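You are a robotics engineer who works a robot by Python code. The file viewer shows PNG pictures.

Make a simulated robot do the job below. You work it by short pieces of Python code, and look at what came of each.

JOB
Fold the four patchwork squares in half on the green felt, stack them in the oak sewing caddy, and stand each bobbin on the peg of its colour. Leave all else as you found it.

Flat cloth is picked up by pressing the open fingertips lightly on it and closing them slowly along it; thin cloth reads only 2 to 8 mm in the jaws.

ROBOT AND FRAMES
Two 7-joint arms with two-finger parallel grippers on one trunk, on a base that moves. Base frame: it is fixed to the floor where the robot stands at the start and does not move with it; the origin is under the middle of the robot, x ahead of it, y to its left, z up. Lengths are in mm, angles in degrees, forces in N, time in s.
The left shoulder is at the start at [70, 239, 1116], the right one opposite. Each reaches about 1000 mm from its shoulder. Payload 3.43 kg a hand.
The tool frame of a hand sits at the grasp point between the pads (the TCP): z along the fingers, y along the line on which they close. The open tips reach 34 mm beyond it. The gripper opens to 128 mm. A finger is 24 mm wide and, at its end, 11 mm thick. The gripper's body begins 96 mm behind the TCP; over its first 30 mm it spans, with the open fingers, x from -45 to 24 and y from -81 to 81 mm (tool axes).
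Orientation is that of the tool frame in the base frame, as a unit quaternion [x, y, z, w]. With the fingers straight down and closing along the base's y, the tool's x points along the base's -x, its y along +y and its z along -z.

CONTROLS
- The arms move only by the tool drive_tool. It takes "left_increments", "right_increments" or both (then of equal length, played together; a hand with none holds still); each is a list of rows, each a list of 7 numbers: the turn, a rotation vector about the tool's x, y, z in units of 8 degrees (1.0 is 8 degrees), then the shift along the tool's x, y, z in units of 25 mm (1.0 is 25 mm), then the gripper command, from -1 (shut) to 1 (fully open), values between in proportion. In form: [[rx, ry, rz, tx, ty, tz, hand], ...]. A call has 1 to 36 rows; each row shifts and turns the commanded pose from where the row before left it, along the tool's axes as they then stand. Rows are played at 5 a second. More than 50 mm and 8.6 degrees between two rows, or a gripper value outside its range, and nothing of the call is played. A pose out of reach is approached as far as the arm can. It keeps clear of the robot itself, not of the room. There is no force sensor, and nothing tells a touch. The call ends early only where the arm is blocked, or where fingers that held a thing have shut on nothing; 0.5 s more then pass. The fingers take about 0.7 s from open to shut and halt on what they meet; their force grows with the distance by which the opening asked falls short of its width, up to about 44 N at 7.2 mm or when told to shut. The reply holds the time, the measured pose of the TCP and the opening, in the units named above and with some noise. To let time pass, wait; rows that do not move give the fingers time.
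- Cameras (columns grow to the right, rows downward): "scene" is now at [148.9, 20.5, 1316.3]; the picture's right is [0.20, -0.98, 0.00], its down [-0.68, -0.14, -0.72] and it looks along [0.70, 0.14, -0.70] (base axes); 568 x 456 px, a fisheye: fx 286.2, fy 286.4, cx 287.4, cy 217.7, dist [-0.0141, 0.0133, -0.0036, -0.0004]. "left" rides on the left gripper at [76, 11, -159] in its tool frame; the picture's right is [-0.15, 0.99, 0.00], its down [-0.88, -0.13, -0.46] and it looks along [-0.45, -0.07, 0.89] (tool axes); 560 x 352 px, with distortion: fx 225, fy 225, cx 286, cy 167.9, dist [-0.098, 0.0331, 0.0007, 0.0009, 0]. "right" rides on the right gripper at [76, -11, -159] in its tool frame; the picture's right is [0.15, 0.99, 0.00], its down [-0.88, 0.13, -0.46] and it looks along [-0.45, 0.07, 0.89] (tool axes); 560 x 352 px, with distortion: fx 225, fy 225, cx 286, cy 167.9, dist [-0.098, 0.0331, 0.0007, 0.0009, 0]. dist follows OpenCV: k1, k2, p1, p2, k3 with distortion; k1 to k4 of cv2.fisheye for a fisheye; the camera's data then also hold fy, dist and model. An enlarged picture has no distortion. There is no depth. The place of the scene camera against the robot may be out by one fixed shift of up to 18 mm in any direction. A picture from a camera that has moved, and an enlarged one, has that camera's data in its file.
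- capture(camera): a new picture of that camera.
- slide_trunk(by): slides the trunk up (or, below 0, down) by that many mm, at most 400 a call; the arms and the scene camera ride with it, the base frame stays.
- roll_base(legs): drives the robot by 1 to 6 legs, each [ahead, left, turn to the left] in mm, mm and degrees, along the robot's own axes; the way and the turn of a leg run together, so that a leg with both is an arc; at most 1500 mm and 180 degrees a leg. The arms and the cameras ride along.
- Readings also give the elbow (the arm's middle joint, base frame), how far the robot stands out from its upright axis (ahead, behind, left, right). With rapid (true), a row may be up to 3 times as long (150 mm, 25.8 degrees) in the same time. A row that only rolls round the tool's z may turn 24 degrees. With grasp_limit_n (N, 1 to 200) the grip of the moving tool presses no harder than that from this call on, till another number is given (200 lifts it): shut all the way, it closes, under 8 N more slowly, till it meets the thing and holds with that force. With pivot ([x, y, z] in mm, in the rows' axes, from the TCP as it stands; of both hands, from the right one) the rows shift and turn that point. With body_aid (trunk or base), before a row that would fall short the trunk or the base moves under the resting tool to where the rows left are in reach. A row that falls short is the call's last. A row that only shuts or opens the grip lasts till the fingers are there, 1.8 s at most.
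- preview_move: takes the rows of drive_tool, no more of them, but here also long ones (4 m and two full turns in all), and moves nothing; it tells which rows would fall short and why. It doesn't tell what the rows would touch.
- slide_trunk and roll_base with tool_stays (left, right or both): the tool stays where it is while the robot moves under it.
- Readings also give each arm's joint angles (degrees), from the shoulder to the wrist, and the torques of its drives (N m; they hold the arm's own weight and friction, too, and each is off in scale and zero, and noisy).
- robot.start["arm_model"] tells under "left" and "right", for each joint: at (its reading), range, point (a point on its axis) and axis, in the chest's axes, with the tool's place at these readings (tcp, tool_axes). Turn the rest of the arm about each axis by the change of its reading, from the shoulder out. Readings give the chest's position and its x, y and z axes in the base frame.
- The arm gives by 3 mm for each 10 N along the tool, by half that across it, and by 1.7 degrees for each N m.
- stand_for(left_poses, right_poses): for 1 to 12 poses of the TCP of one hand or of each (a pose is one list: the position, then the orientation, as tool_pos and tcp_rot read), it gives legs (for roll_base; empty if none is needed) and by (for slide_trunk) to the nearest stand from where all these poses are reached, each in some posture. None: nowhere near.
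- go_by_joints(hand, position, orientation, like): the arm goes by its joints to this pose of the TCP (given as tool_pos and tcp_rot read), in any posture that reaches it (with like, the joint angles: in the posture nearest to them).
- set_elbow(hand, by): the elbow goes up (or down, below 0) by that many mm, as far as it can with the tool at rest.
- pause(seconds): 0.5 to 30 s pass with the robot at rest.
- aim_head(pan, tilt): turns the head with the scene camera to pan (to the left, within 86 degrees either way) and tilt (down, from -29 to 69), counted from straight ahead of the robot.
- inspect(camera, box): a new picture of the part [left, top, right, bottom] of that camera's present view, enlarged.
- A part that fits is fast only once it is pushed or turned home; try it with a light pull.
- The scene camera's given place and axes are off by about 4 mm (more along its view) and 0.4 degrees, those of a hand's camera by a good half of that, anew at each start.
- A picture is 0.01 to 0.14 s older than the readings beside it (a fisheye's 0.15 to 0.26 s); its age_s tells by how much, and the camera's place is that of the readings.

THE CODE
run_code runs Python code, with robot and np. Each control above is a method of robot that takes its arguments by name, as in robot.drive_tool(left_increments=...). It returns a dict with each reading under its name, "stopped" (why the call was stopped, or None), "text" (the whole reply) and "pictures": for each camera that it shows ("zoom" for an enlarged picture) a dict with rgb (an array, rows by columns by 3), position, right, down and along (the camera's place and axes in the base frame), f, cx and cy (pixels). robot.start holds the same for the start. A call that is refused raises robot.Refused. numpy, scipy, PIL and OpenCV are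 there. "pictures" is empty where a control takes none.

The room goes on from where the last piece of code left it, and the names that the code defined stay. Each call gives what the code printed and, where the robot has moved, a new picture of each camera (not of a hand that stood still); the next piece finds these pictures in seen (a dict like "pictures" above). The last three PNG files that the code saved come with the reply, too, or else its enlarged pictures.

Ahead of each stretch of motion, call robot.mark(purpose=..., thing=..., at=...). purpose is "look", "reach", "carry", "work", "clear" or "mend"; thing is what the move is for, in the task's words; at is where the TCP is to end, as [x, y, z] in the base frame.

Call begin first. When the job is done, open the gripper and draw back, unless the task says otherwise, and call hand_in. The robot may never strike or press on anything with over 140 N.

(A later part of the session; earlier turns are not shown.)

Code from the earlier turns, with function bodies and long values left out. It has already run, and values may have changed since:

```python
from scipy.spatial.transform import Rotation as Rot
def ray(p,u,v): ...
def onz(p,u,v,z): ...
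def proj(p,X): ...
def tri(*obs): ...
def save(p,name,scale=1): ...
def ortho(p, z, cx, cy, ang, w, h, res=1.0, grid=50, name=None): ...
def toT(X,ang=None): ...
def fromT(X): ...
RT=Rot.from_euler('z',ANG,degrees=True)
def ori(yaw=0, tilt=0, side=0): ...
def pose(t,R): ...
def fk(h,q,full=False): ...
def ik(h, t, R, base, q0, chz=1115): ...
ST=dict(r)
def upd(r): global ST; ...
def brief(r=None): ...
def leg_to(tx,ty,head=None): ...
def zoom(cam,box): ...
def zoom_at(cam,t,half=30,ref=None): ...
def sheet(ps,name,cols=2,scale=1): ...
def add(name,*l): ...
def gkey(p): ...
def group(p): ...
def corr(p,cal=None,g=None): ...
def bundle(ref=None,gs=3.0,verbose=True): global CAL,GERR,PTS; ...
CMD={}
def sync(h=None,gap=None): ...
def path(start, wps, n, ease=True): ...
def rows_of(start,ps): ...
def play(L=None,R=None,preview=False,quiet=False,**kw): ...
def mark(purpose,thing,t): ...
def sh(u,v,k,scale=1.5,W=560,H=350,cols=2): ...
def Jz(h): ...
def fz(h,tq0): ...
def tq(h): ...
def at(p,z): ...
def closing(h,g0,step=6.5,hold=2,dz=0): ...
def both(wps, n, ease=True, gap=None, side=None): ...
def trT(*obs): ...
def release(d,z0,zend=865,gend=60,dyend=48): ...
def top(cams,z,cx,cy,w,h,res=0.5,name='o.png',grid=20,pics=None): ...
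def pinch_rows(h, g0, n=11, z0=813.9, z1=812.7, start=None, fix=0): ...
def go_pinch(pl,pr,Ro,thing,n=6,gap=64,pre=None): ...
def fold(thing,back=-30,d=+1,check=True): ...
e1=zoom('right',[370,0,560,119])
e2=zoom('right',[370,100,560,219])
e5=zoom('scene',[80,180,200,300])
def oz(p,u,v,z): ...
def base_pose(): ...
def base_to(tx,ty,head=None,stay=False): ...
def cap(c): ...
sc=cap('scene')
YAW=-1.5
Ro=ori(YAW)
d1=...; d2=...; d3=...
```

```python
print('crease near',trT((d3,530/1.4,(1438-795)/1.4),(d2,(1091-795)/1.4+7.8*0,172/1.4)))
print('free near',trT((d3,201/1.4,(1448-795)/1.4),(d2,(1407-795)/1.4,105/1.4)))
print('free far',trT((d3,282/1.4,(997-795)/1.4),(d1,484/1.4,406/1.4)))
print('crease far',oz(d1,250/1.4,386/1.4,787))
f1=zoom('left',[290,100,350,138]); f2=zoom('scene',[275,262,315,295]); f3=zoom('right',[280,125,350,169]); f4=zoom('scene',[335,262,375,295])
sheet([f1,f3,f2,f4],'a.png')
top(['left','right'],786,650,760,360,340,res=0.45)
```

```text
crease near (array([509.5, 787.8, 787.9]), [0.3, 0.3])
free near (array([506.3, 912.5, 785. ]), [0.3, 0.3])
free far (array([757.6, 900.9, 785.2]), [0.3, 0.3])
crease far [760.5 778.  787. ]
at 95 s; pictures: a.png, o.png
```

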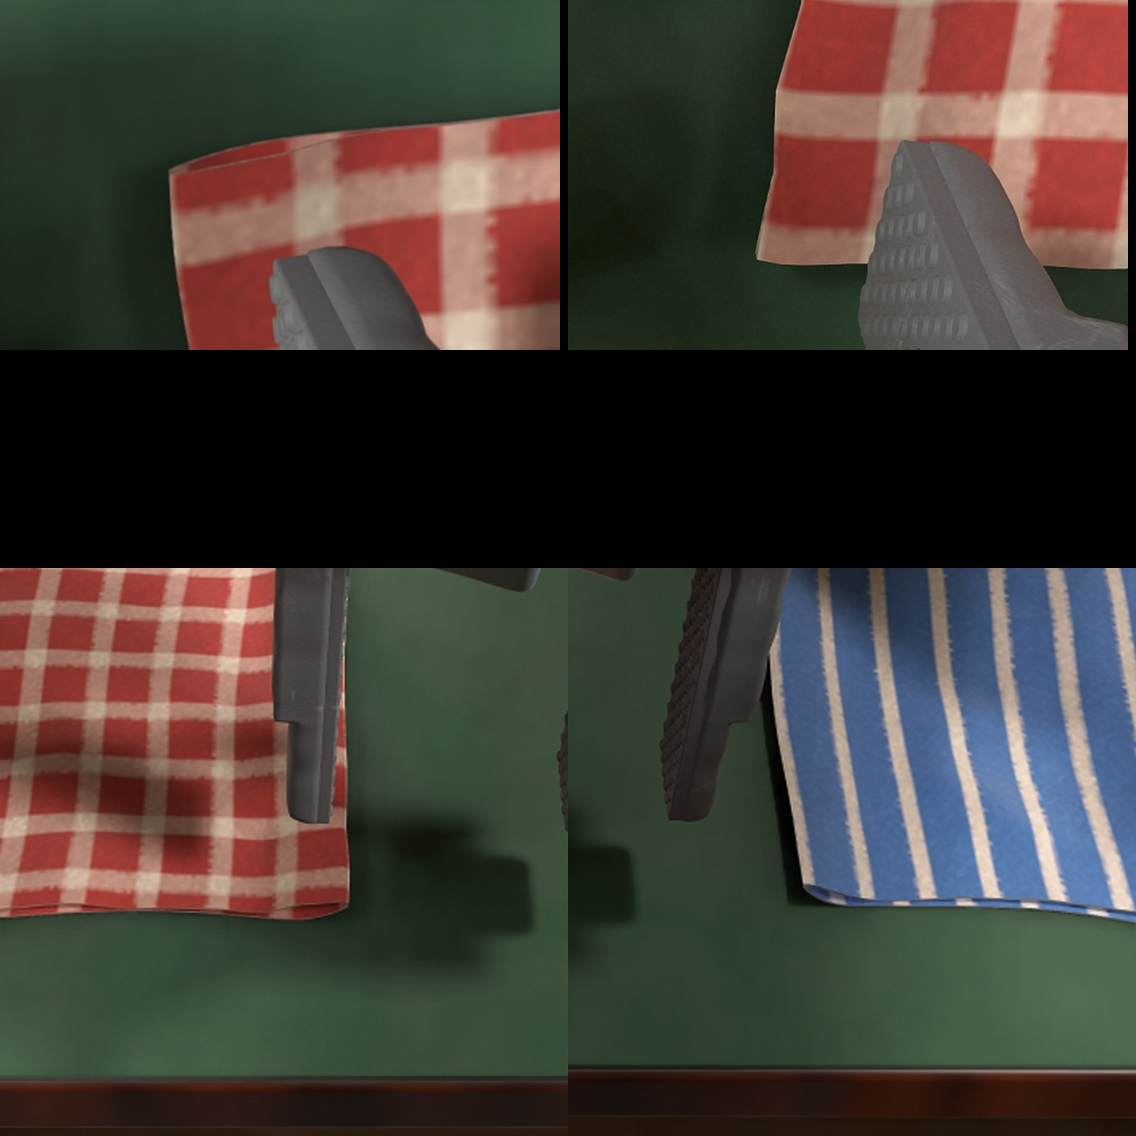

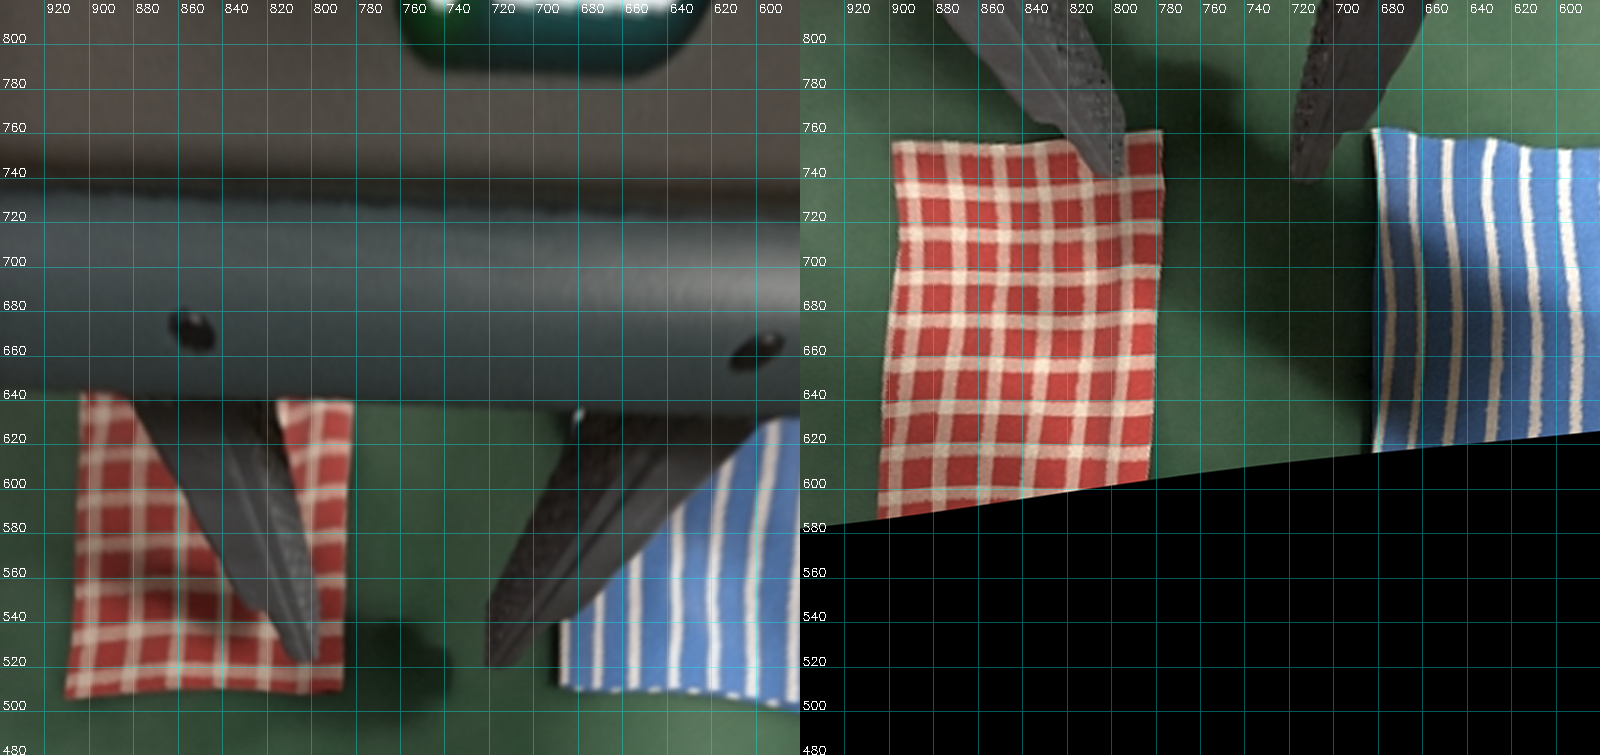

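```python
def tip_pose(P,R,gap,s):
    return (np.array(P,float)-(RT.inv()*R).apply([0,s*gap/2,34]),R,float(gap))
def crease_pts(cn,cf,s,a=30,inset=17):
    cn=np.array(cn,float); cf=np.array(cf,float); u=(cf-cn)/np.linalg.norm(cf-cn); n=np.array([-u[1],u[0]])*s
    return cn+u*(inset-2)+n*a, cf-u*(inset+1)+n*a, np.degrees(np.arctan2(u[1],u[0]))
s_in=+1
Pn,Pf,YAW=crease_pts((509.5,786.5),(760.5,777.5),s_in); print(Pn,Pf,YAW)
Rg=ori(YAW,0,3.5*s_in); G0=41
CMD['left']=(CMD['left'][0],CMD['left'][1],60); 
L=path(CMD['left'],[tip_pose(at(Pn,802),Rg,G0,s_in),tip_pose(at(Pn,786),Rg,G0,s_in)],6)
R=path(CMD['right'],[tip_pose(at(Pf,802),Rg,G0,s_in),tip_pose(at(Pf,786),Rg,G0,s_in)],6)
mark('reach','red checked patchwork square',L[-1][0]); play(L,R)
T0={h:tq(h) for h in CMD}
def tipz(h,s):
    R=RT.inv()*Rot.from_quat(ST[h+'_tcp_rot']); g=ST[h+'_finger_gap']
    return (toT(ST[h+'_tool_pos'])+R.apply([0,s*g/2,34])).round(1)
play([tip_pose(at(Pn,783),Rg,G0,s_in),tip_pose(at(Pn,781.8),Rg,G0,s_in)],[tip_pose(at(Pf,783),Rg,G0,s_in),tip_pose(at(Pf,781.8),Rg,G0,s_in)])
for h in CMD: print(h,'inner',tipz(h,s_in),'outer',tipz(h,-s_in),'F',round(fz(h,T0[h]),1))
f1=zoom('left',[230,100,350,175]); f2=zoom('right',[230,110,350,185]); f3=zoom('scene',[265,250,325,300])
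sheet([f1,f2,f3],'a.png')
```

```text
[525.56537295 815.94322998] [743.58656647 808.12573699] -2.053550563510988
t 96.8 stopped None base [ 43.8 821.6] 24.0 chest z 1118.7
  left [524.4 793.6 817.4] z [-0.001  0.06  -0.998] y [0.036 0.998 0.06 ] gap 42.2 q [93.5, 10.0, -104.1, 109.9, 88.9, -79.6, 97.4] tq [27.41, 1.47, 10.58, -1.22, -0.06, 0.03, 0.22]
  right [742.2 783.8 818.1] z [ 0.006  0.06  -0.998] y [0.036 0.998 0.06 ] gap 41.0 q [83.0, 15.8, -87.7, 74.4, -95.2, 85.3, -119.4] tq [43.44, 1.16, 6.72, 2.01, -0.07, -0.27, 0.11]
  err left [-0.3  0.2 -1.3] 0.18
  err right [-0.6 -1.8 -0.6] 0.21
t 97.4 stopped None base [ 43.8 821.7] 24.0 chest z 1118.9
  left [524.2 793.4 815.5] z [ 0.003  0.057 -0.998] y [0.036 0.998 0.057] gap 41.9 q [93.2, 10.0, -104.2, 109.8, 88.5, -79.4, 97.5] tq [25.07, 1.13, 9.07, -1.14, 0.05, 0.21, 0.12]
  right [742.1 784.5 815.8] z [ 0.008  0.06  -0.998] y [0.036 0.998 0.06 ] gap 41.0 q [82.8, 15.7, -87.8, 74.2, -95.4, 85.0, -119.5] tq [40.2, 0.86, 5.88, 1.4, -0.18, -0.18, 0.0]
  err left [-0.5 -0.   1. ] 0.25
  err right [-0.6 -1.1  1.3] 0.32
left inner [525.1 816.2 782.7] outer [523.6 774.4 780.4] F 5.2
right inner [743.1 807.  783.1] outer [741.7 766.1 780.6] F 4.5
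at 97 s; pictures: scene, right, left, a.png
```

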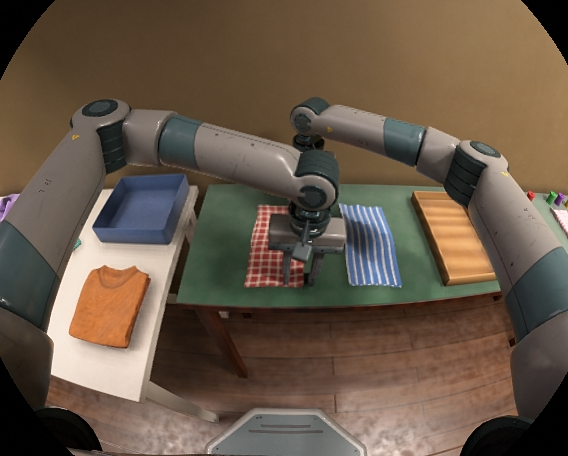

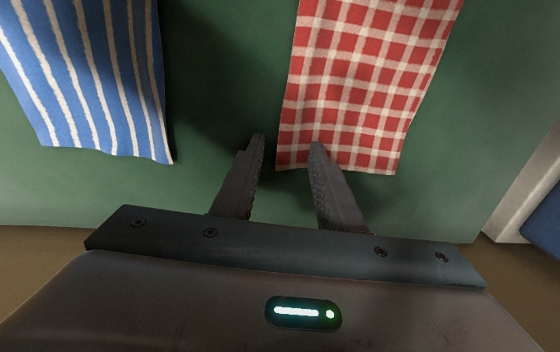

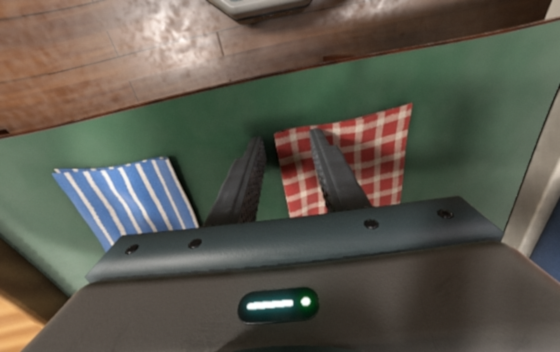

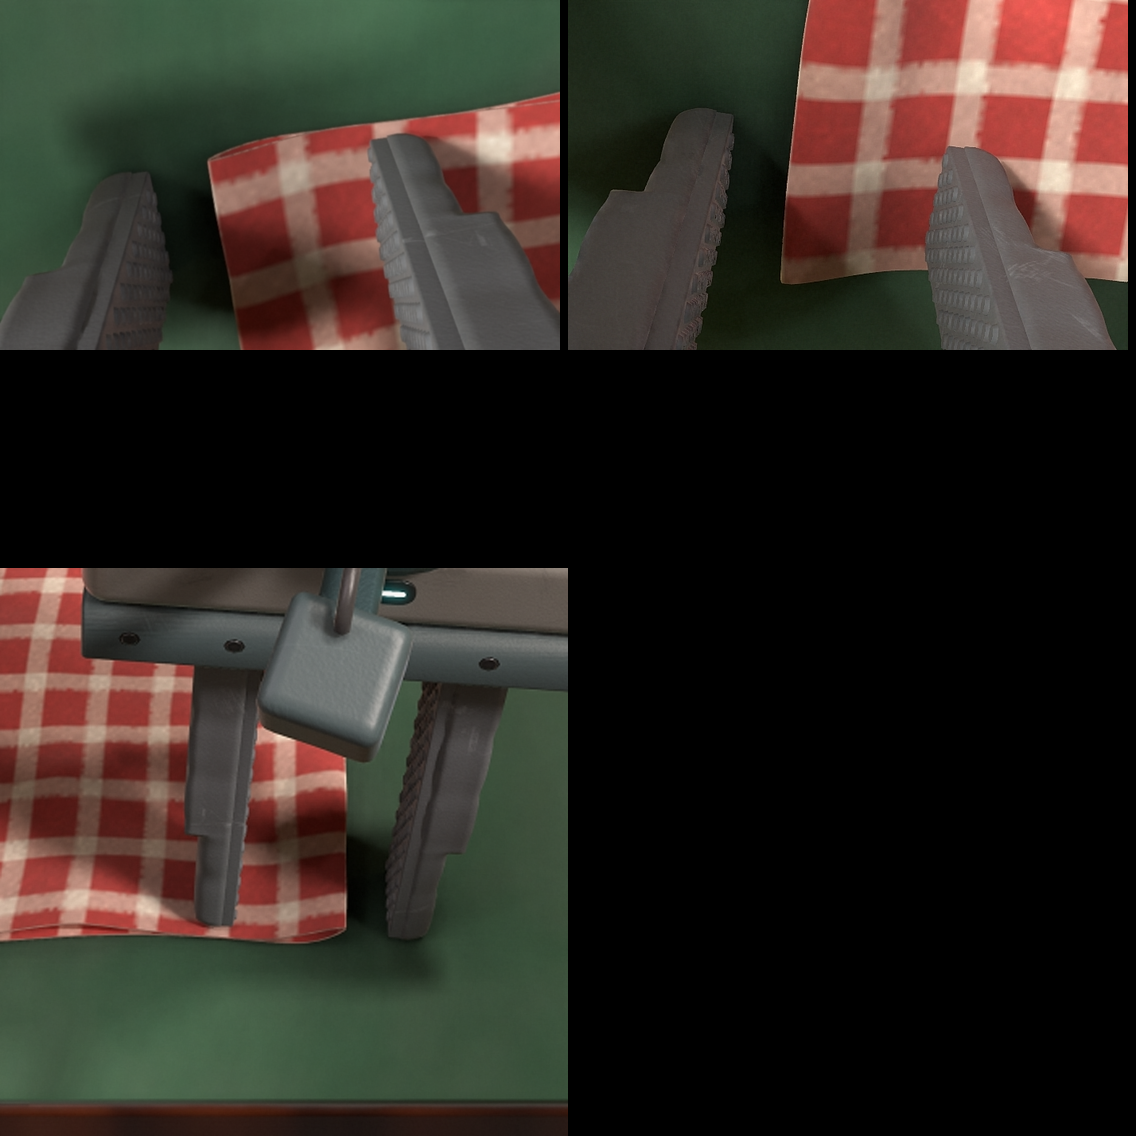

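```python
def sweep(P,Rg,s,g0=41,z=781.8):
    gs=list(np.arange(g0-4,11.9,-4))+[7,0,0]
    out=[]
    for g in gs:
        t,R,_=tip_pose(at(P,z),Rg,max(g,5),s); out.append((t,R,float(g)))
    return out
L=sweep(Pn,Rg,s_in); R=sweep(Pf,Rg,s_in)
mark('reach','red checked patchwork square',L[-1][0]); play(L,R)
for h in CMD: print(h,'inner',tipz(h,s_in),'outer',tipz(h,-s_in),'F',round(fz(h,T0[h]),1))
f1=zoom('left',[230,100,350,175]); f2=zoom('right',[200,50,400,175]); f3=zoom('scene',[235,230,325,300])
sheet([f1,f2,f3],'a.png')
```

```text
t 104.7 stopped None base [ 43.8 821.6] 24.0 chest z 1118.7
  left [524.6 810.5 815.6] z [-0.001  0.066 -0.998] y [0.036 0.997 0.066] gap 7.4 q [93.4, 12.1, -104.5, 111.4, 88.4, -79.7, 96.9] tq [26.49, 2.16, 8.4, -1.26, 0.14, -0.38, 0.22]
  right [743.3 801.8 815.6] z [-0.     0.062 -0.998] y [0.036 0.997 0.062] gap 8.6 q [82.9, 13.3, -87.8, 71.9, -95.1, 85.3, -119.4] tq [42.46, 0.61, 6.38, 2.07, 0.04, -0.26, 0.06]
  err left [-0.8 -0.9  0. ] 0.34
  err right [-0.1 -1.8  0. ] 0.14
left inner [524.7 816.4 781.9] outer [524.4 809.  781.4] F 3.9
right inner [743.4 808.2 781.9] outer [743.1 799.6 781.4] F 1.4
at 105 s; pictures: scene, right, left, a.png
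```

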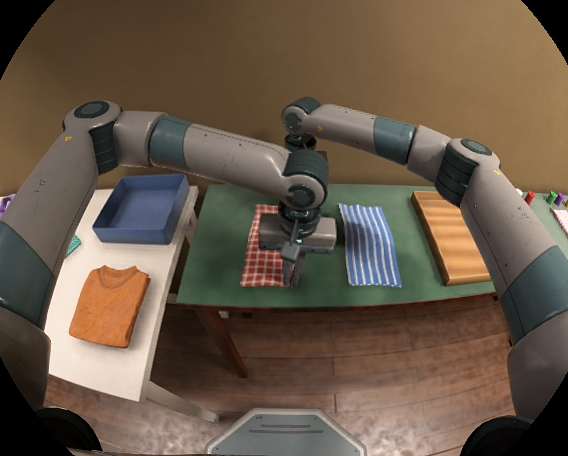

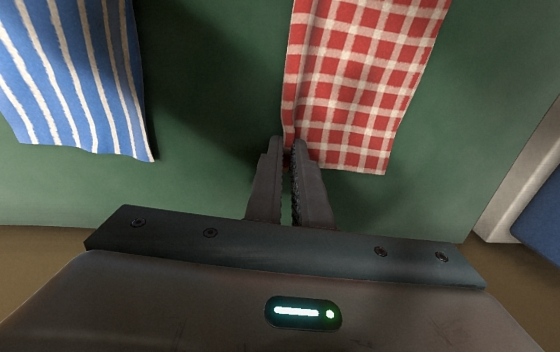

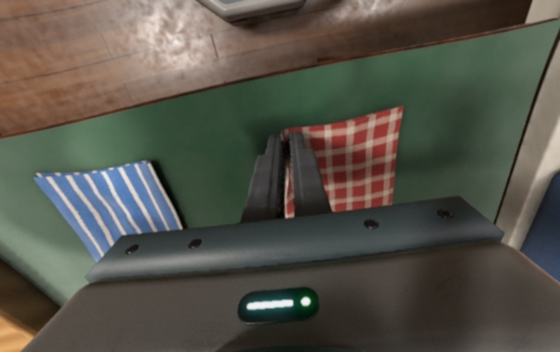

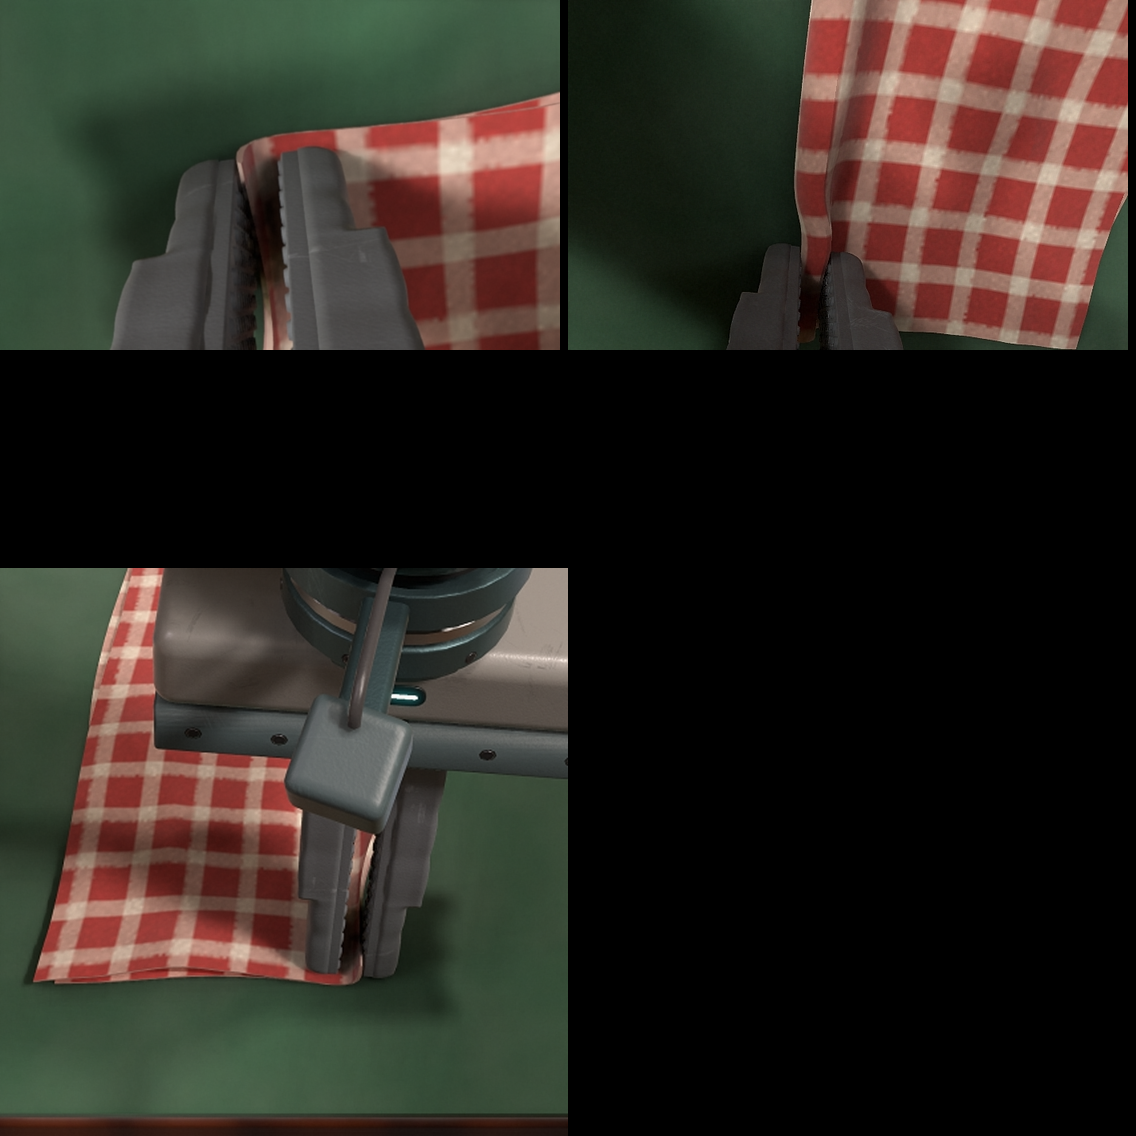

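```python
L,R=both([(0,0,845),(0,-15,965,0)],12)
mark('carry','red checked patchwork square',L[-1][0]); play(L,R)
f1=zoom('left',[210,60,370,160]); f2=zoom('right',[160,0,420,162]); f3=zoom('scene',[240,190,360,300])
sheet([f1,f2,f3],'a.png',scale=1.3)
```

```text
t 107.6 stopped None base [ 43.8 821.6] 24.0 chest z 1115.5
  left [525.  795.8 964.1] z [-0.001  0.002 -1.   ] y [0.037 0.999 0.002] gap 2.2 q [105.0, 13.5, -93.4, 110.8, 103.6, -85.2, 94.0] tq [27.58, 2.51, 10.71, -3.64, 0.11, -0.05, 0.09]
  right [743.4 786.5 964.7] z [-0.001  0.002 -1.   ] y [0.037 0.999 0.002] gap 8.6 q [94.9, 13.2, -84.0, 71.4, -87.8, 98.0, -119.2] tq [44.97, 2.04, 6.85, 0.06, 0.02, -0.11, 0.01]
  err left [-0.4 -0.6 -0.9] 0.17
  err right [-0.  -2.  -0.3] 0.17
at 108 s; pictures: scene, right, left, a.png
```

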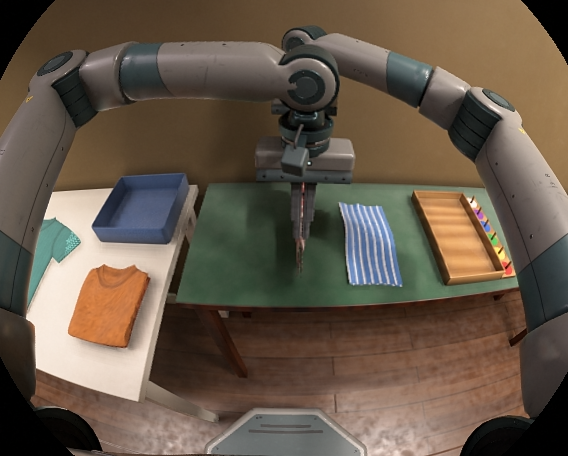

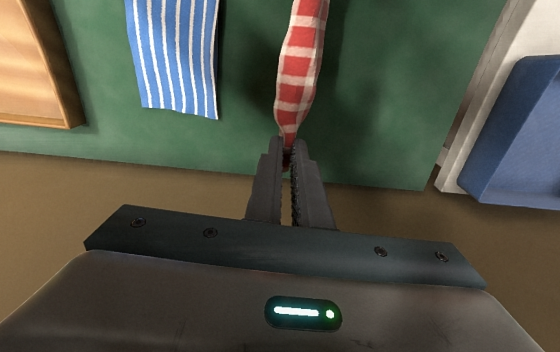

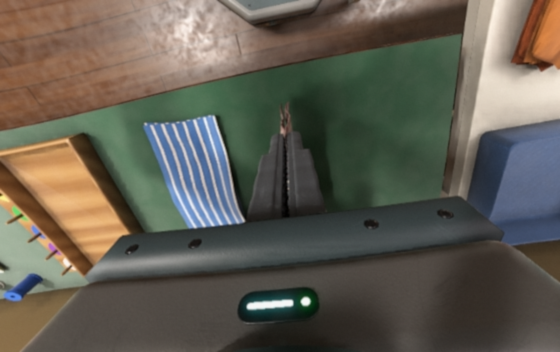

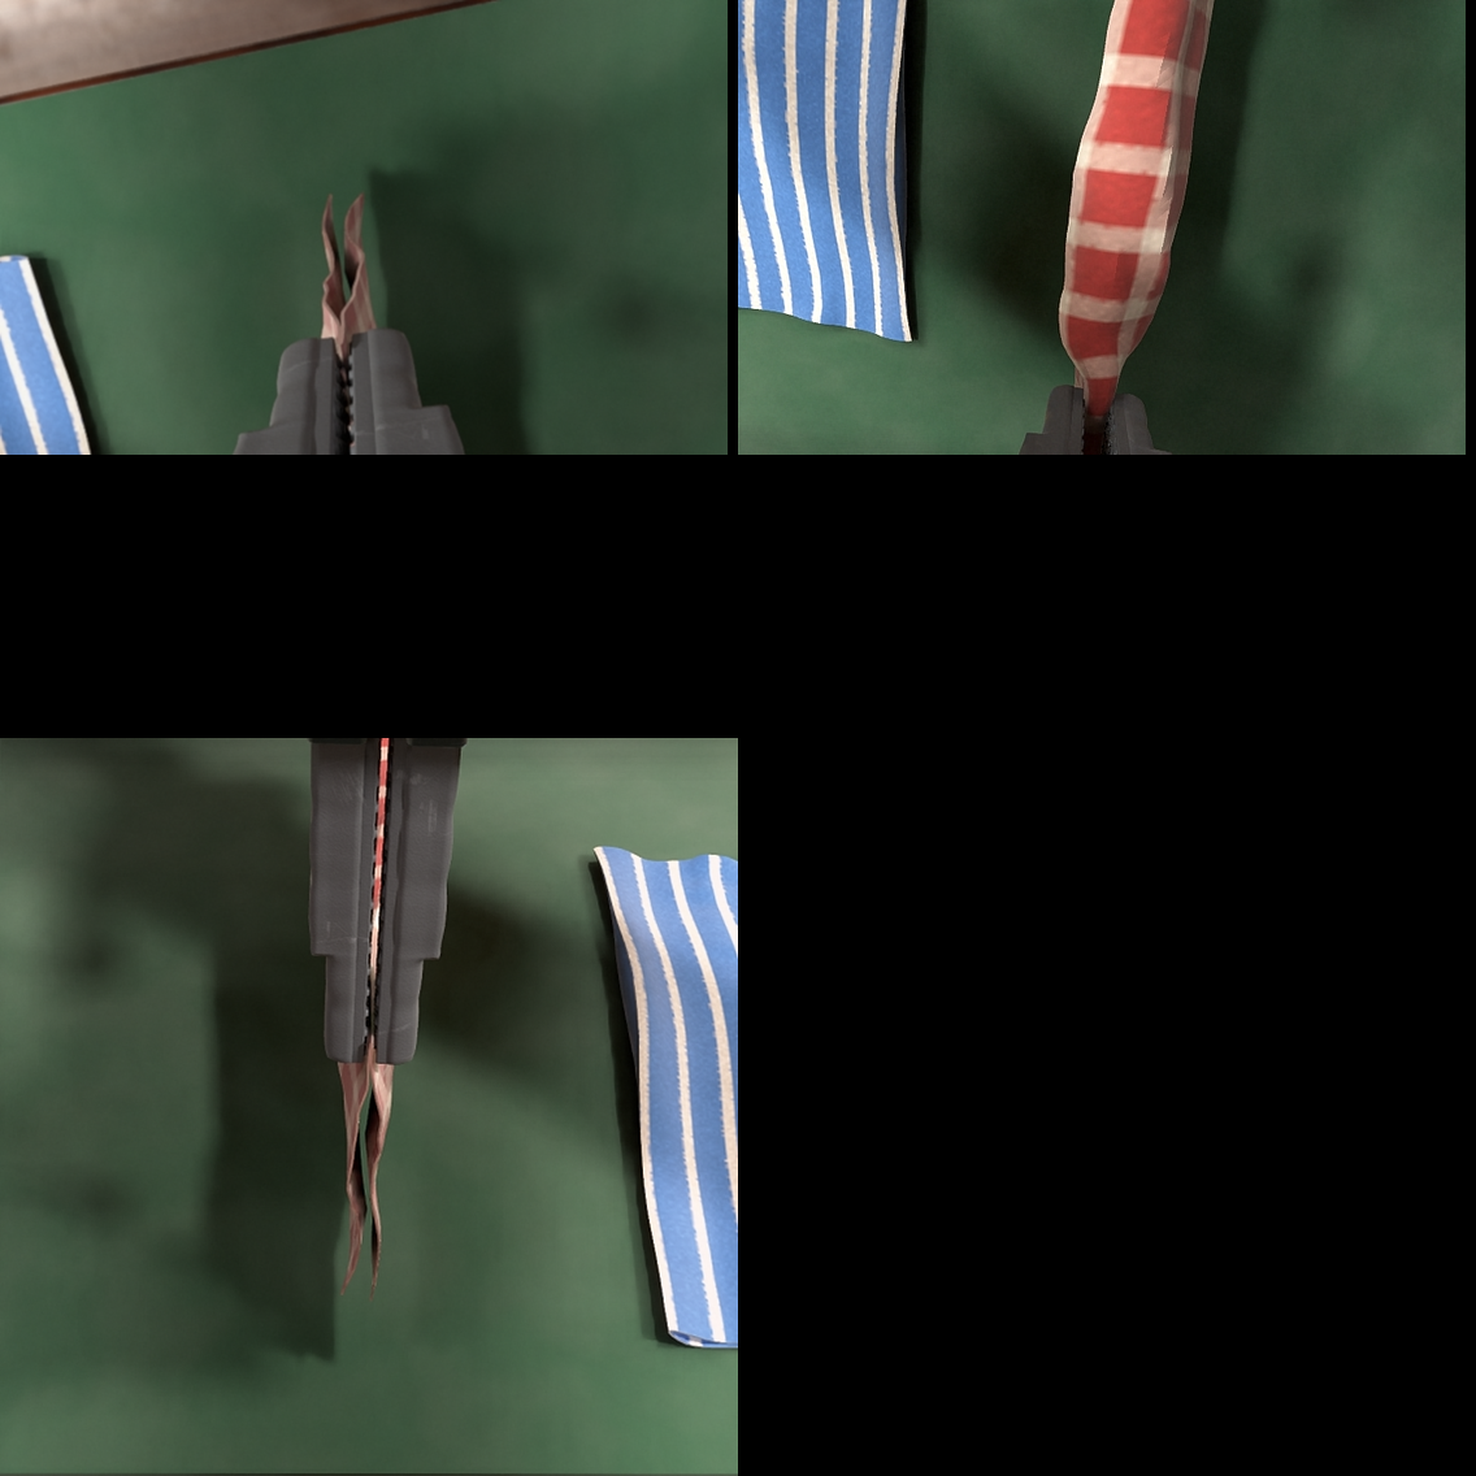

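```python
print(trT((f3,263,430),(f1,279.2,148.5)),trT((f3,286,432.3),(f1,253.8,149.2)))
mark('carry','red checked patchwork square',[525,514,965])
r=base_to(46,540)
g1=zoom('left',[60,80,260,205]); g2=zoom('right',[40,20,260,157]); g3=zoom('scene',[300,175,440,305])
sheet([g1,g2,g3],'a.png',scale=1.4)
```

```text
(array([506.6, 804.7, 819.3]), [0.3, 0.3]) (array([504.9, 794.9, 820.2]), [0.3, 0.3])
t 110.8 stopped None base [ 43.7 536.8] 24.1 chest z 1115.5
  left [528.4 509.4 963.8] z [-0.001  0.004 -1.   ] y [0.035 0.999 0.004] gap 2.2 q [105.0, 13.5, -93.4, 110.7, 103.6, -85.3, 94.0] tq [27.28, 2.41, 10.19, -3.77, 0.09, -0.02, 0.14]
  right [746.2 501.  964.3] z [-0.001  0.002 -1.   ] y [0.035 0.999 0.002] gap 8.6 q [94.8, 13.2, -84.0, 71.6, -87.9, 98.0, -119.1] tq [44.01, 1.34, 6.98, 0.17, 0.01, -0.2, 0.03]
at 111 s; pictures: scene, right, left, a.png
```

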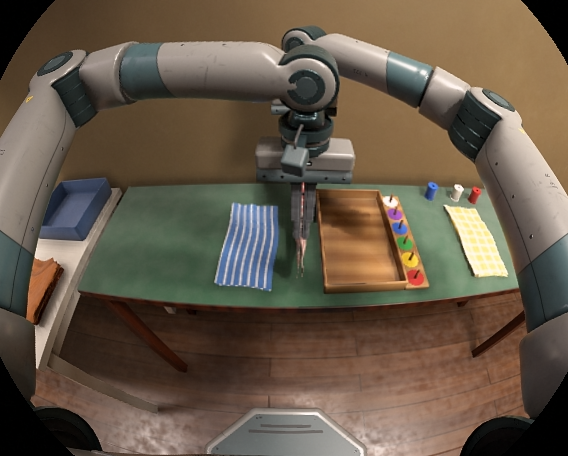

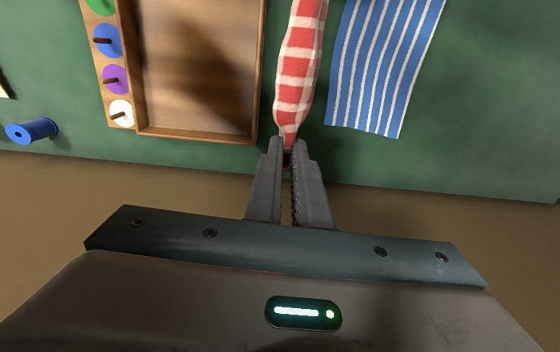

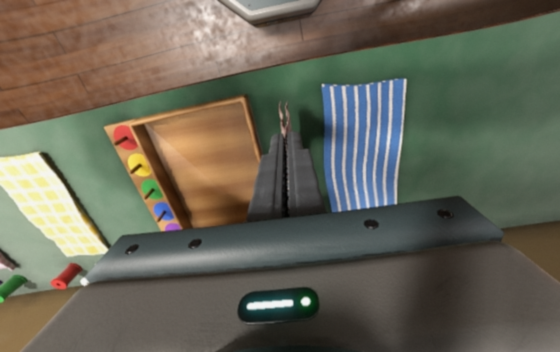

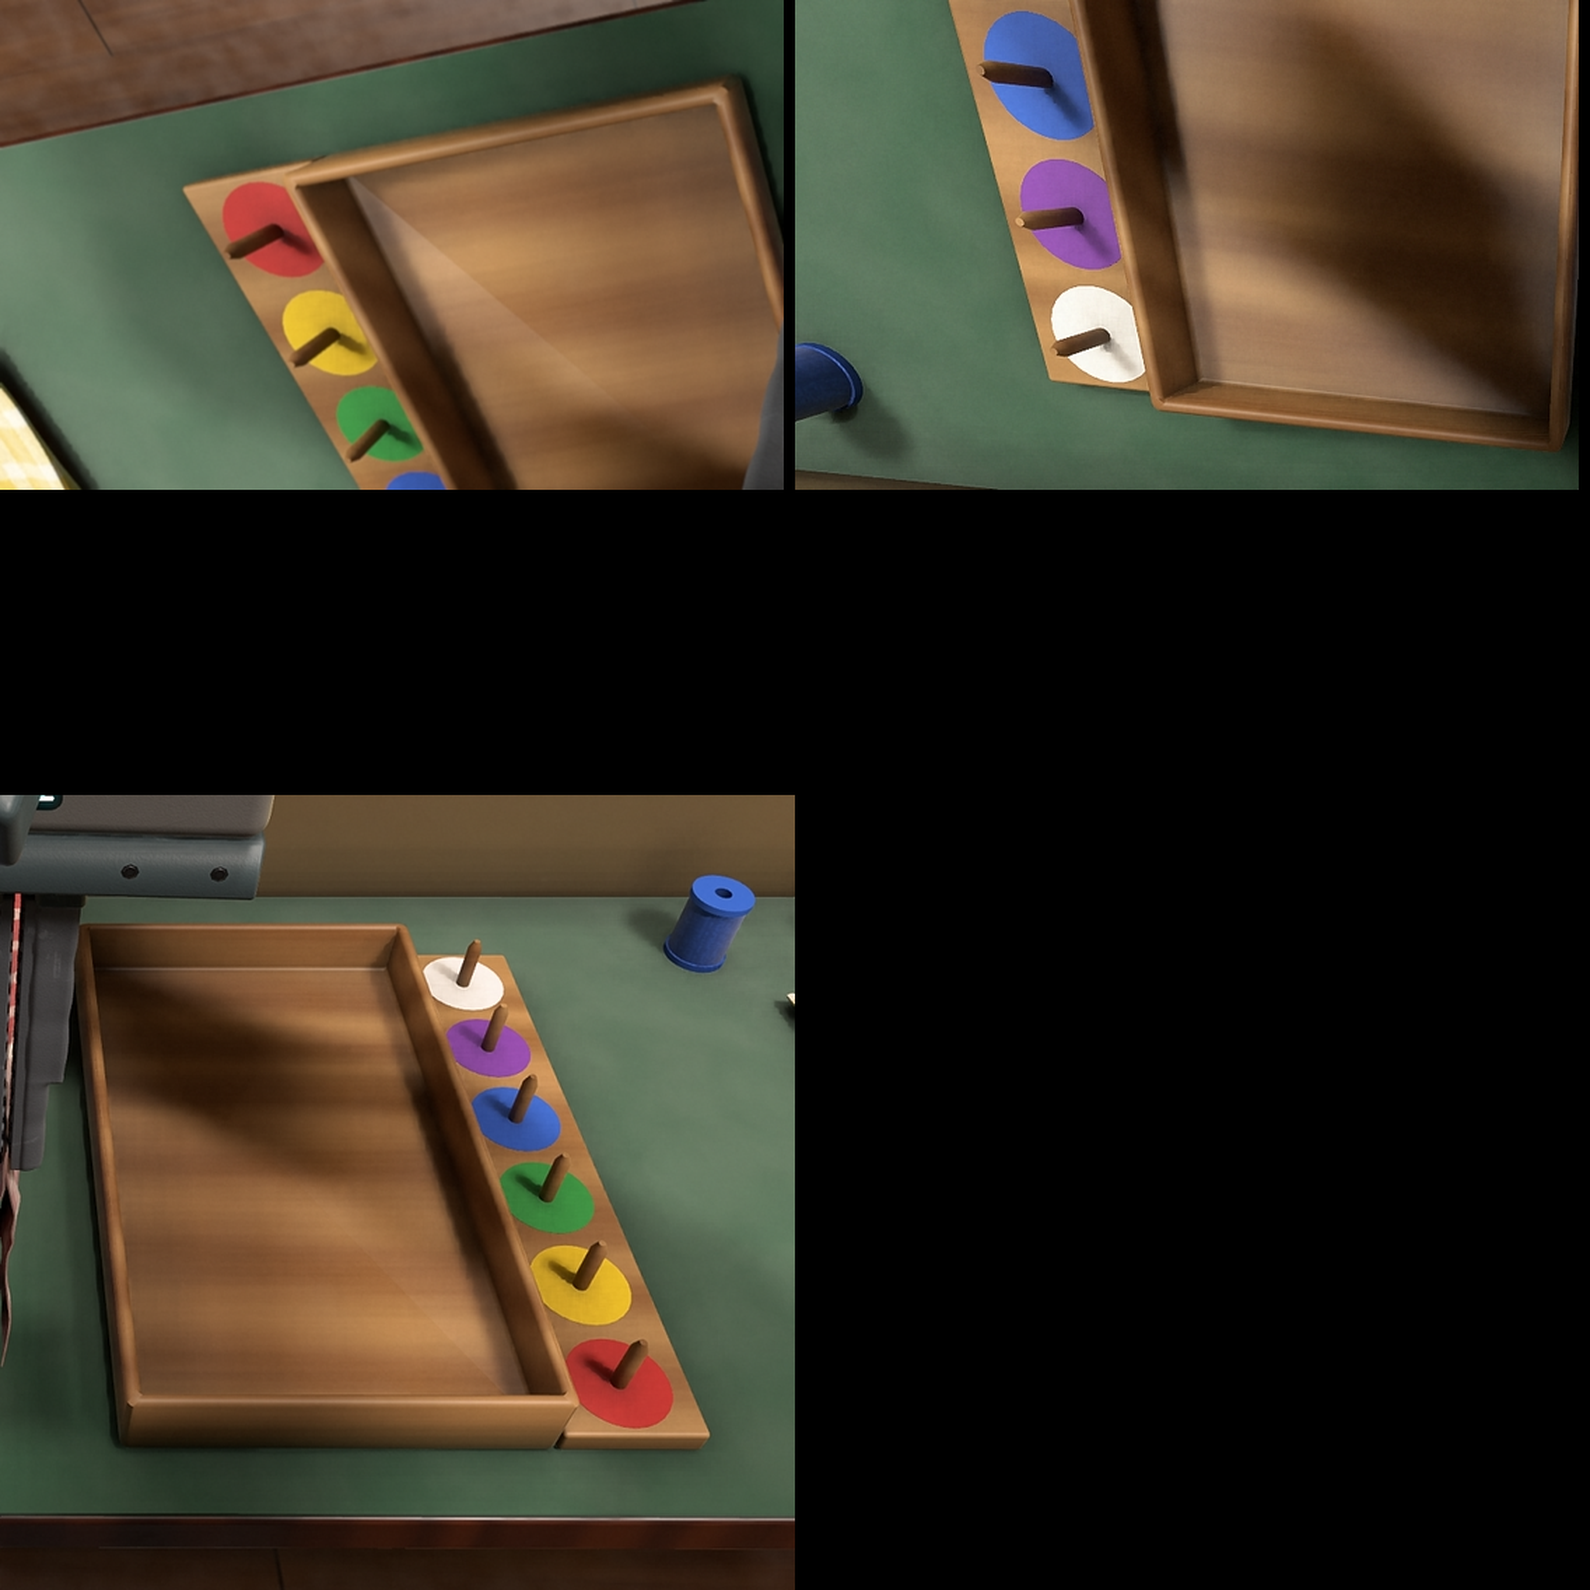

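```python
def s4(u,v,k): return sh(u,v,k,1.4,568,568)
for n,(u,v) in dict(p_red=(228,254),p_yellow=(293,363),p_green=(350,458),d_red=(275,232),d_yellow=(332,335),d_green=(382,426),cNR=(291,179),cNL=(724,91)).items(): add(n,(g1,*s4(u,v,0)))
for n,(u,v) in dict(p_blue=(983,70),p_purple=(1020,221),p_white=(1055,351),d_blue=(1044,78),d_purple=(1076,216),d_white=(1103,337),cFR=(1158,404),cFL=(1556,442),cFRfloor=(1197,380)).items(): add(n,(g2,*s4(u,v,1)))
for n,(u,v) in dict(p_white=(476,941),p_purple=(502,1007),p_blue=(532,1077),p_green=(564,1156),p_yellow=(601,1243),p_red=(643,1342),cFR=(401,928),cNR=(570,1400),cNL=(134,1401),cFRfloor=(387,967),cFLfloor=(97,967),b_blue=(723,893),cFL=(85,928)).items(): add(n,(g3,*s4(u,v,2)))
add('p_blue',(e1,*sh(423,402,0))); add('p_purple',(e2,*sh(1158,196,1))); add('p_white',(e2,*sh(1073,374,1))); add('cNL',(e5,90,411)); add('cFL',(e5,299,98))
bundle(ref=1,gs=1.5)
```

```text
scene [ 0.7   2.01 -1.94  0.14 -0.03  0.05]
left [-0.04  1.82  0.77 -0.13  0.16  0.18]
right [ 1.22 -1.84 -1.61  0.35  0.07 -0.3 ]
shift [  4.75  -2.09 -13.23]
G [[ 1.37 -0.17  0.1 ]
 [-0.    0.    0.  ]
 [-0.35  0.14  0.01]
 [ 1.09 -0.17 -0.05]]
b_blue [809.2 106.5 823.8] [1.7 1.5 1.9]
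b_green [ 808.  -215.8  824.1] [1.8 1.4 2.1]
b_purple [ 803.6 -273.3  823.6] [1.6 1.3 2. ]
b_red [798.3 -56.9 823.6] [1.4 1.3 1.7]
b_white [806.3  12.6 823.4] [1.4 1.4 1.7]
b_yellow [ 787.8 -342.5  822.9] [1.6 1.3 1.9]
cFL [788.3 457.2 814.7] [1.8 1.5 2.1]
cFLfloor [784.5 449.8 790.6] [1.6 1.7 1.8]
cFR [789.8 284.4 815. ] [1.5 1.4 1.8]
cFRfloor [785.9 287.5 789.7] [2.1 1.5 2.5]
cNL [497.6 457.9 812.2] [1.6 1.4 1.9]
cNR [497.6 283.9 812.4] [1.5 1.3 1.7]
d_blue [669.3 250.8 793.1] [1.4 1.3 1.7]
d_green [619.6 250.9 792.8] [1.4 1.3 1.7]
d_purple [718.9 251.1 793.2] [1.5 1.3 1.7]
d_red [519.8 250.8 792.7] [1.5 1.3 1.7]
d_white [769.  251.  792.9] [1.5 1.4 1.8]
d_yellow [569.6 250.9 792.7] [1.5 1.3 1.7]
pFL [ 761.2 -160.   787. ] [1.5 1.3 1.9]
pFR [ 759.6 -410.   782.7] [1.9 1.4 2.6]
pNL [ 510.7 -152.6  780.5] [1.4 1.3 1.7]
pNR [ 506.8 -403.6  781.5] [1.7 1.4 2.4]
p_blue [668.9 251.3 822.2] [1.4 1.3 1.7]
p_green [619.1 251.5 821.7] [1.4 1.3 1.7]
p_purple [718.7 251.1 822.4] [1.4 1.3 1.7]
p_red [519.5 251.2 821.6] [1.5 1.3 1.7]
p_white [768.6 251.4 822.4] [1.5 1.4 1.8]
p_yellow [569.6 251.4 821.5] [1.5 1.3 1.7]
tNR [ 470.1 -470.   774.2] [1.6 1.9 2.6]
yFL [762.6 106.6 782.8] [1.8 1.6 2.1]
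yFR [ 758.2 -143.1  780.2] [1.5 1.3 1.8]
yNL [509.8 113.3 782.2] [1.4 1.3 1.8]
yNR [ 506.6 -135.4  783.8] [1.4 1.2 1.7]
rms 0.8
  big cFLfloor scene (314, 123) [3.6 0.8]
at 111 s; pictures: none, as the robot has not moved
```

```python
def lay_path(d,zf,y0,Lh=111,xn=537,n1=9,n2=13,zc=978,pre=None):
    sp=np.linalg.norm((CMD['left'][0]-CMD['right'][0])[:2]); Rz=ori(0); out=[]
    for h,x in (('left',xn),('right',xn+sp)):
        w1=(pre[h] if pre else [])+[([x,y0-d*22,zc],Rz),([x,y0-d*3,zf+Lh+34+14],Rz)]
        a=path(CMD[h],w1,n1)
        w2=[([x,y0+d*dx,zf+hh+34],) for dx,hh in ((1,Lh),(11,Lh-11),(42,Lh-33),(85,Lh-71),(Lh+3,9))]
        b=path(a[-1],w2,n2)
        out.append((a,b))
    return out
(La,Lb),(Ra,Rb)=lay_path(-1,788,443,n1=6)
for p in La+Lb: print(p[0].round(),end=' ')
play(La+Lb,Ra+Rb,preview=True);
```

```text
[531. 498. 971.] [535. 483. 976.] [537. 469. 978.] [537. 458. 974.] [537. 450. 959.] [537. 446. 947.] [537. 445. 940.] [537. 441. 931.] [537. 432. 922.] [537. 421. 913.] [537. 408. 905.] [537. 395. 895.] [537. 382. 884.] [537. 370. 874.] [537. 359. 863.] [537. 349. 853.] [537. 341. 844.] [537. 334. 837.] [537. 329. 831.] every row is in reach
at 113 s; pictures: scene
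```

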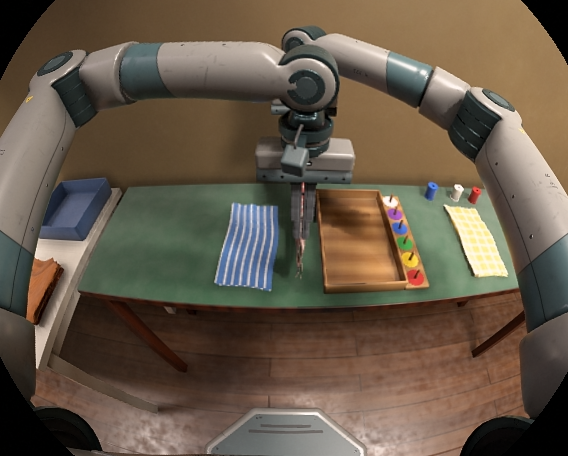

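```python
def lay_path(d,zf,y0,Lh=111,xn=537,n1=9,n2=13,zc=978,pre=None):
    sp=np.linalg.norm((CMD['left'][0]-CMD['right'][0])[:2]); Rz=ori(0); out=[]
    for h,x in (('left',xn),('right',xn+sp)):
        zt=zf+Lh+34+10
        w1=(pre[h] if pre else [([x,y0-d*22,zc],Rz)])+[([x,y0-d*3,max(zc-10,zt+5)],Rz),([x,y0-d*1,zt],Rz)]
        a=path(CMD[h],w1,n1)
        w2=[([x,y0+d*dx,zf+hh+34],) for dx,hh in ((1,Lh),(11,Lh-11),(42,Lh-33),(85,Lh-71),(Lh+3,9))]
        b=path(a[-1],w2,n2)
        out.append((a,b))
    return out
(La,Lb),(Ra,Rb)=lay_path(-1,788,443,n1=8)
mark('carry','red checked patchwork square',Lb[-1][0])
play(La,Ra,quiet=True)
h1=zoom('left',[190,70,390,195]); h2=zoom('right',[160,20,420,182])
play(Lb,Rb)
f1=zoom('left',[200,80,440,230]); f2=zoom('right',[200,0,500,187]); f3=zoom('scene',[300,175,440,305])
sheet([h1,h2,f1,f2],'a.png',scale=1.3); save(f3,'b.png',1.4)
```

```text
t 118.1 stopped None base [ 43.7 536.8] 24.2 chest z 1115.7
  left [536.7 328.7 830.6] z [ 0.     0.002 -1.   ] y [-0.     1.     0.002] gap 2.2 q [93.6, -11.5, -101.4, 84.9, 94.4, -78.3, 95.4] tq [27.43, 2.63, 10.61, -2.27, -0.01, 0.15, 0.16]
  right [754.8 328.5 830.8] z [ 0.004 -0.001 -1.   ] y [ 0.004  1.    -0.001] gap 8.6 q [84.6, 31.5, -87.7, 79.3, -94.9, 88.5, -131.9] tq [42.2, 2.25, 7.02, 2.04, -0.07, -0.22, 0.03]
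  err left [-0.3 -0.3 -0.4] 0.12
  err right [-0.2 -0.5 -0.2] 0.33
at 118 s; pictures: scene, right, left, a.png, b.png
```

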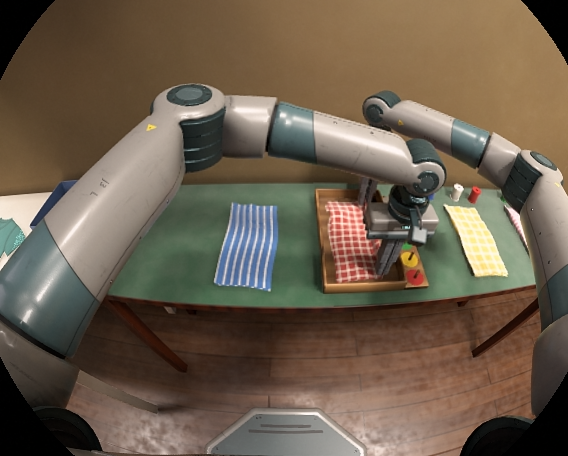

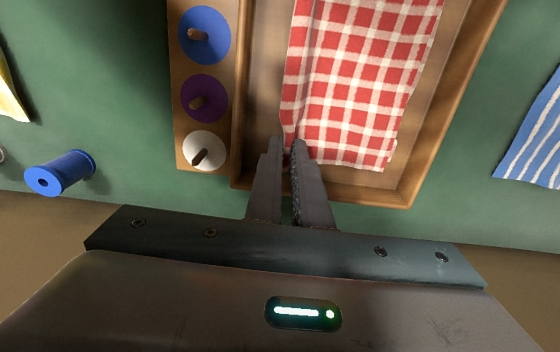

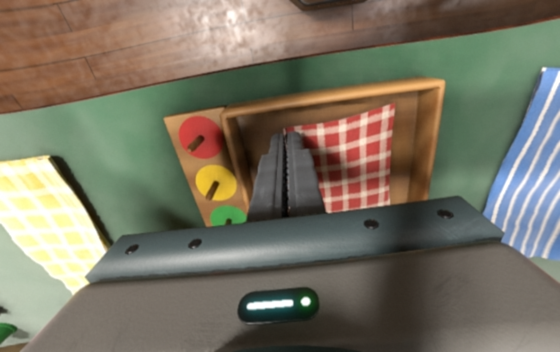

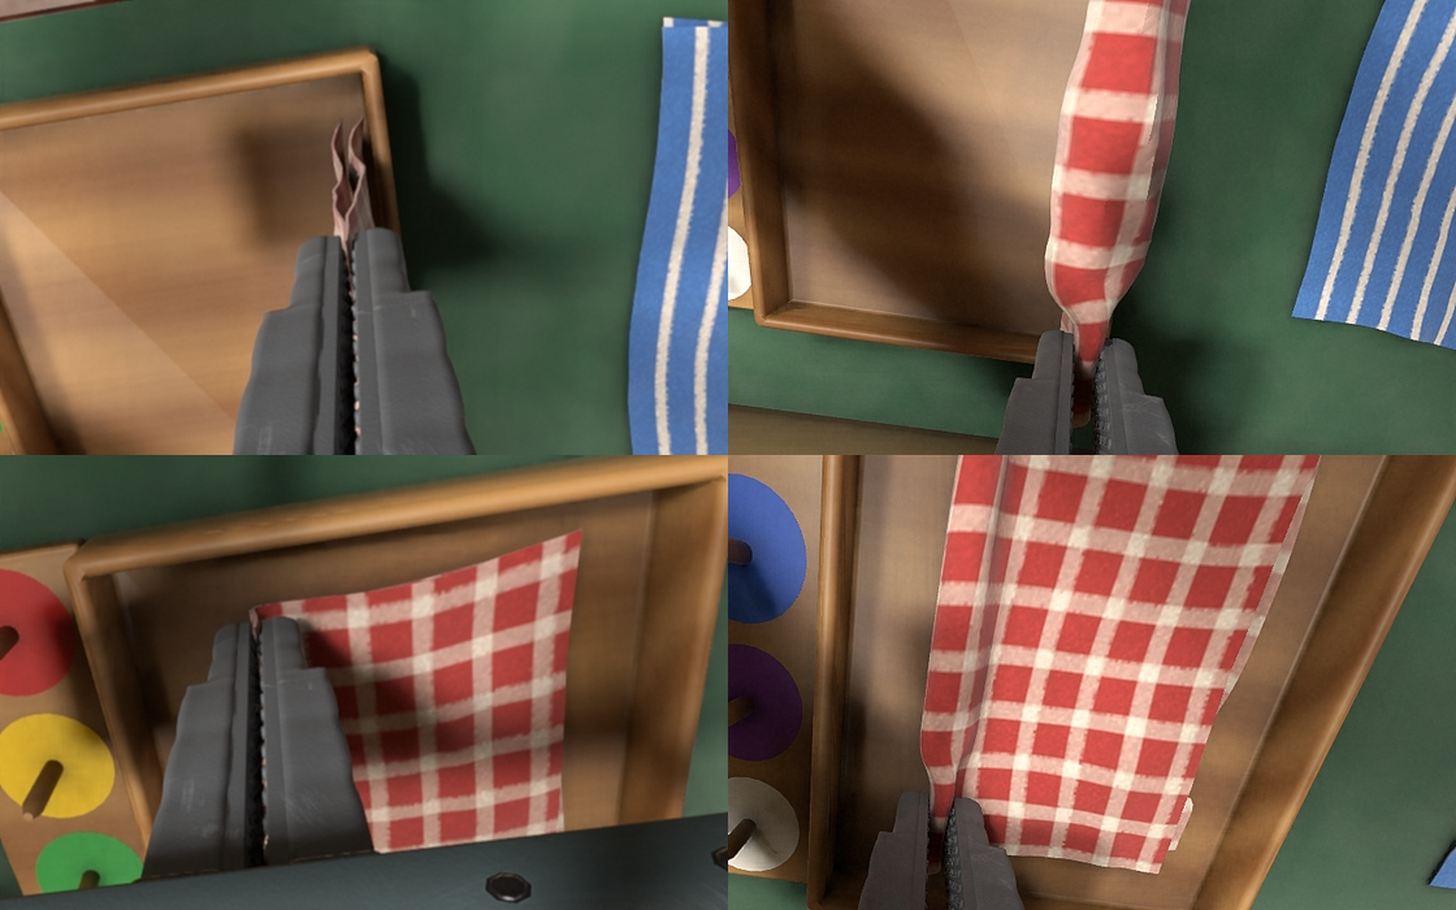

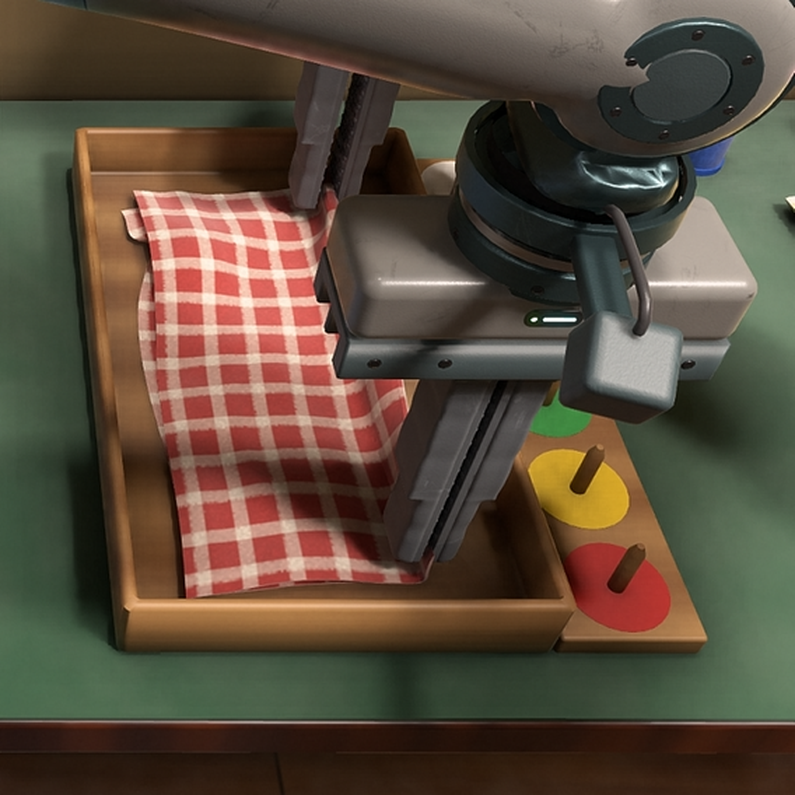

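```python
f1=zoom('right',[345,100,445,185]); f2=zoom('scene',[315,192,355,232]); f3=zoom('right',[360,0,480,110])
sheet([f1,f2,f3],'a.png',scale=1.3)
```

```text
at 118 s; pictures: a.png
```

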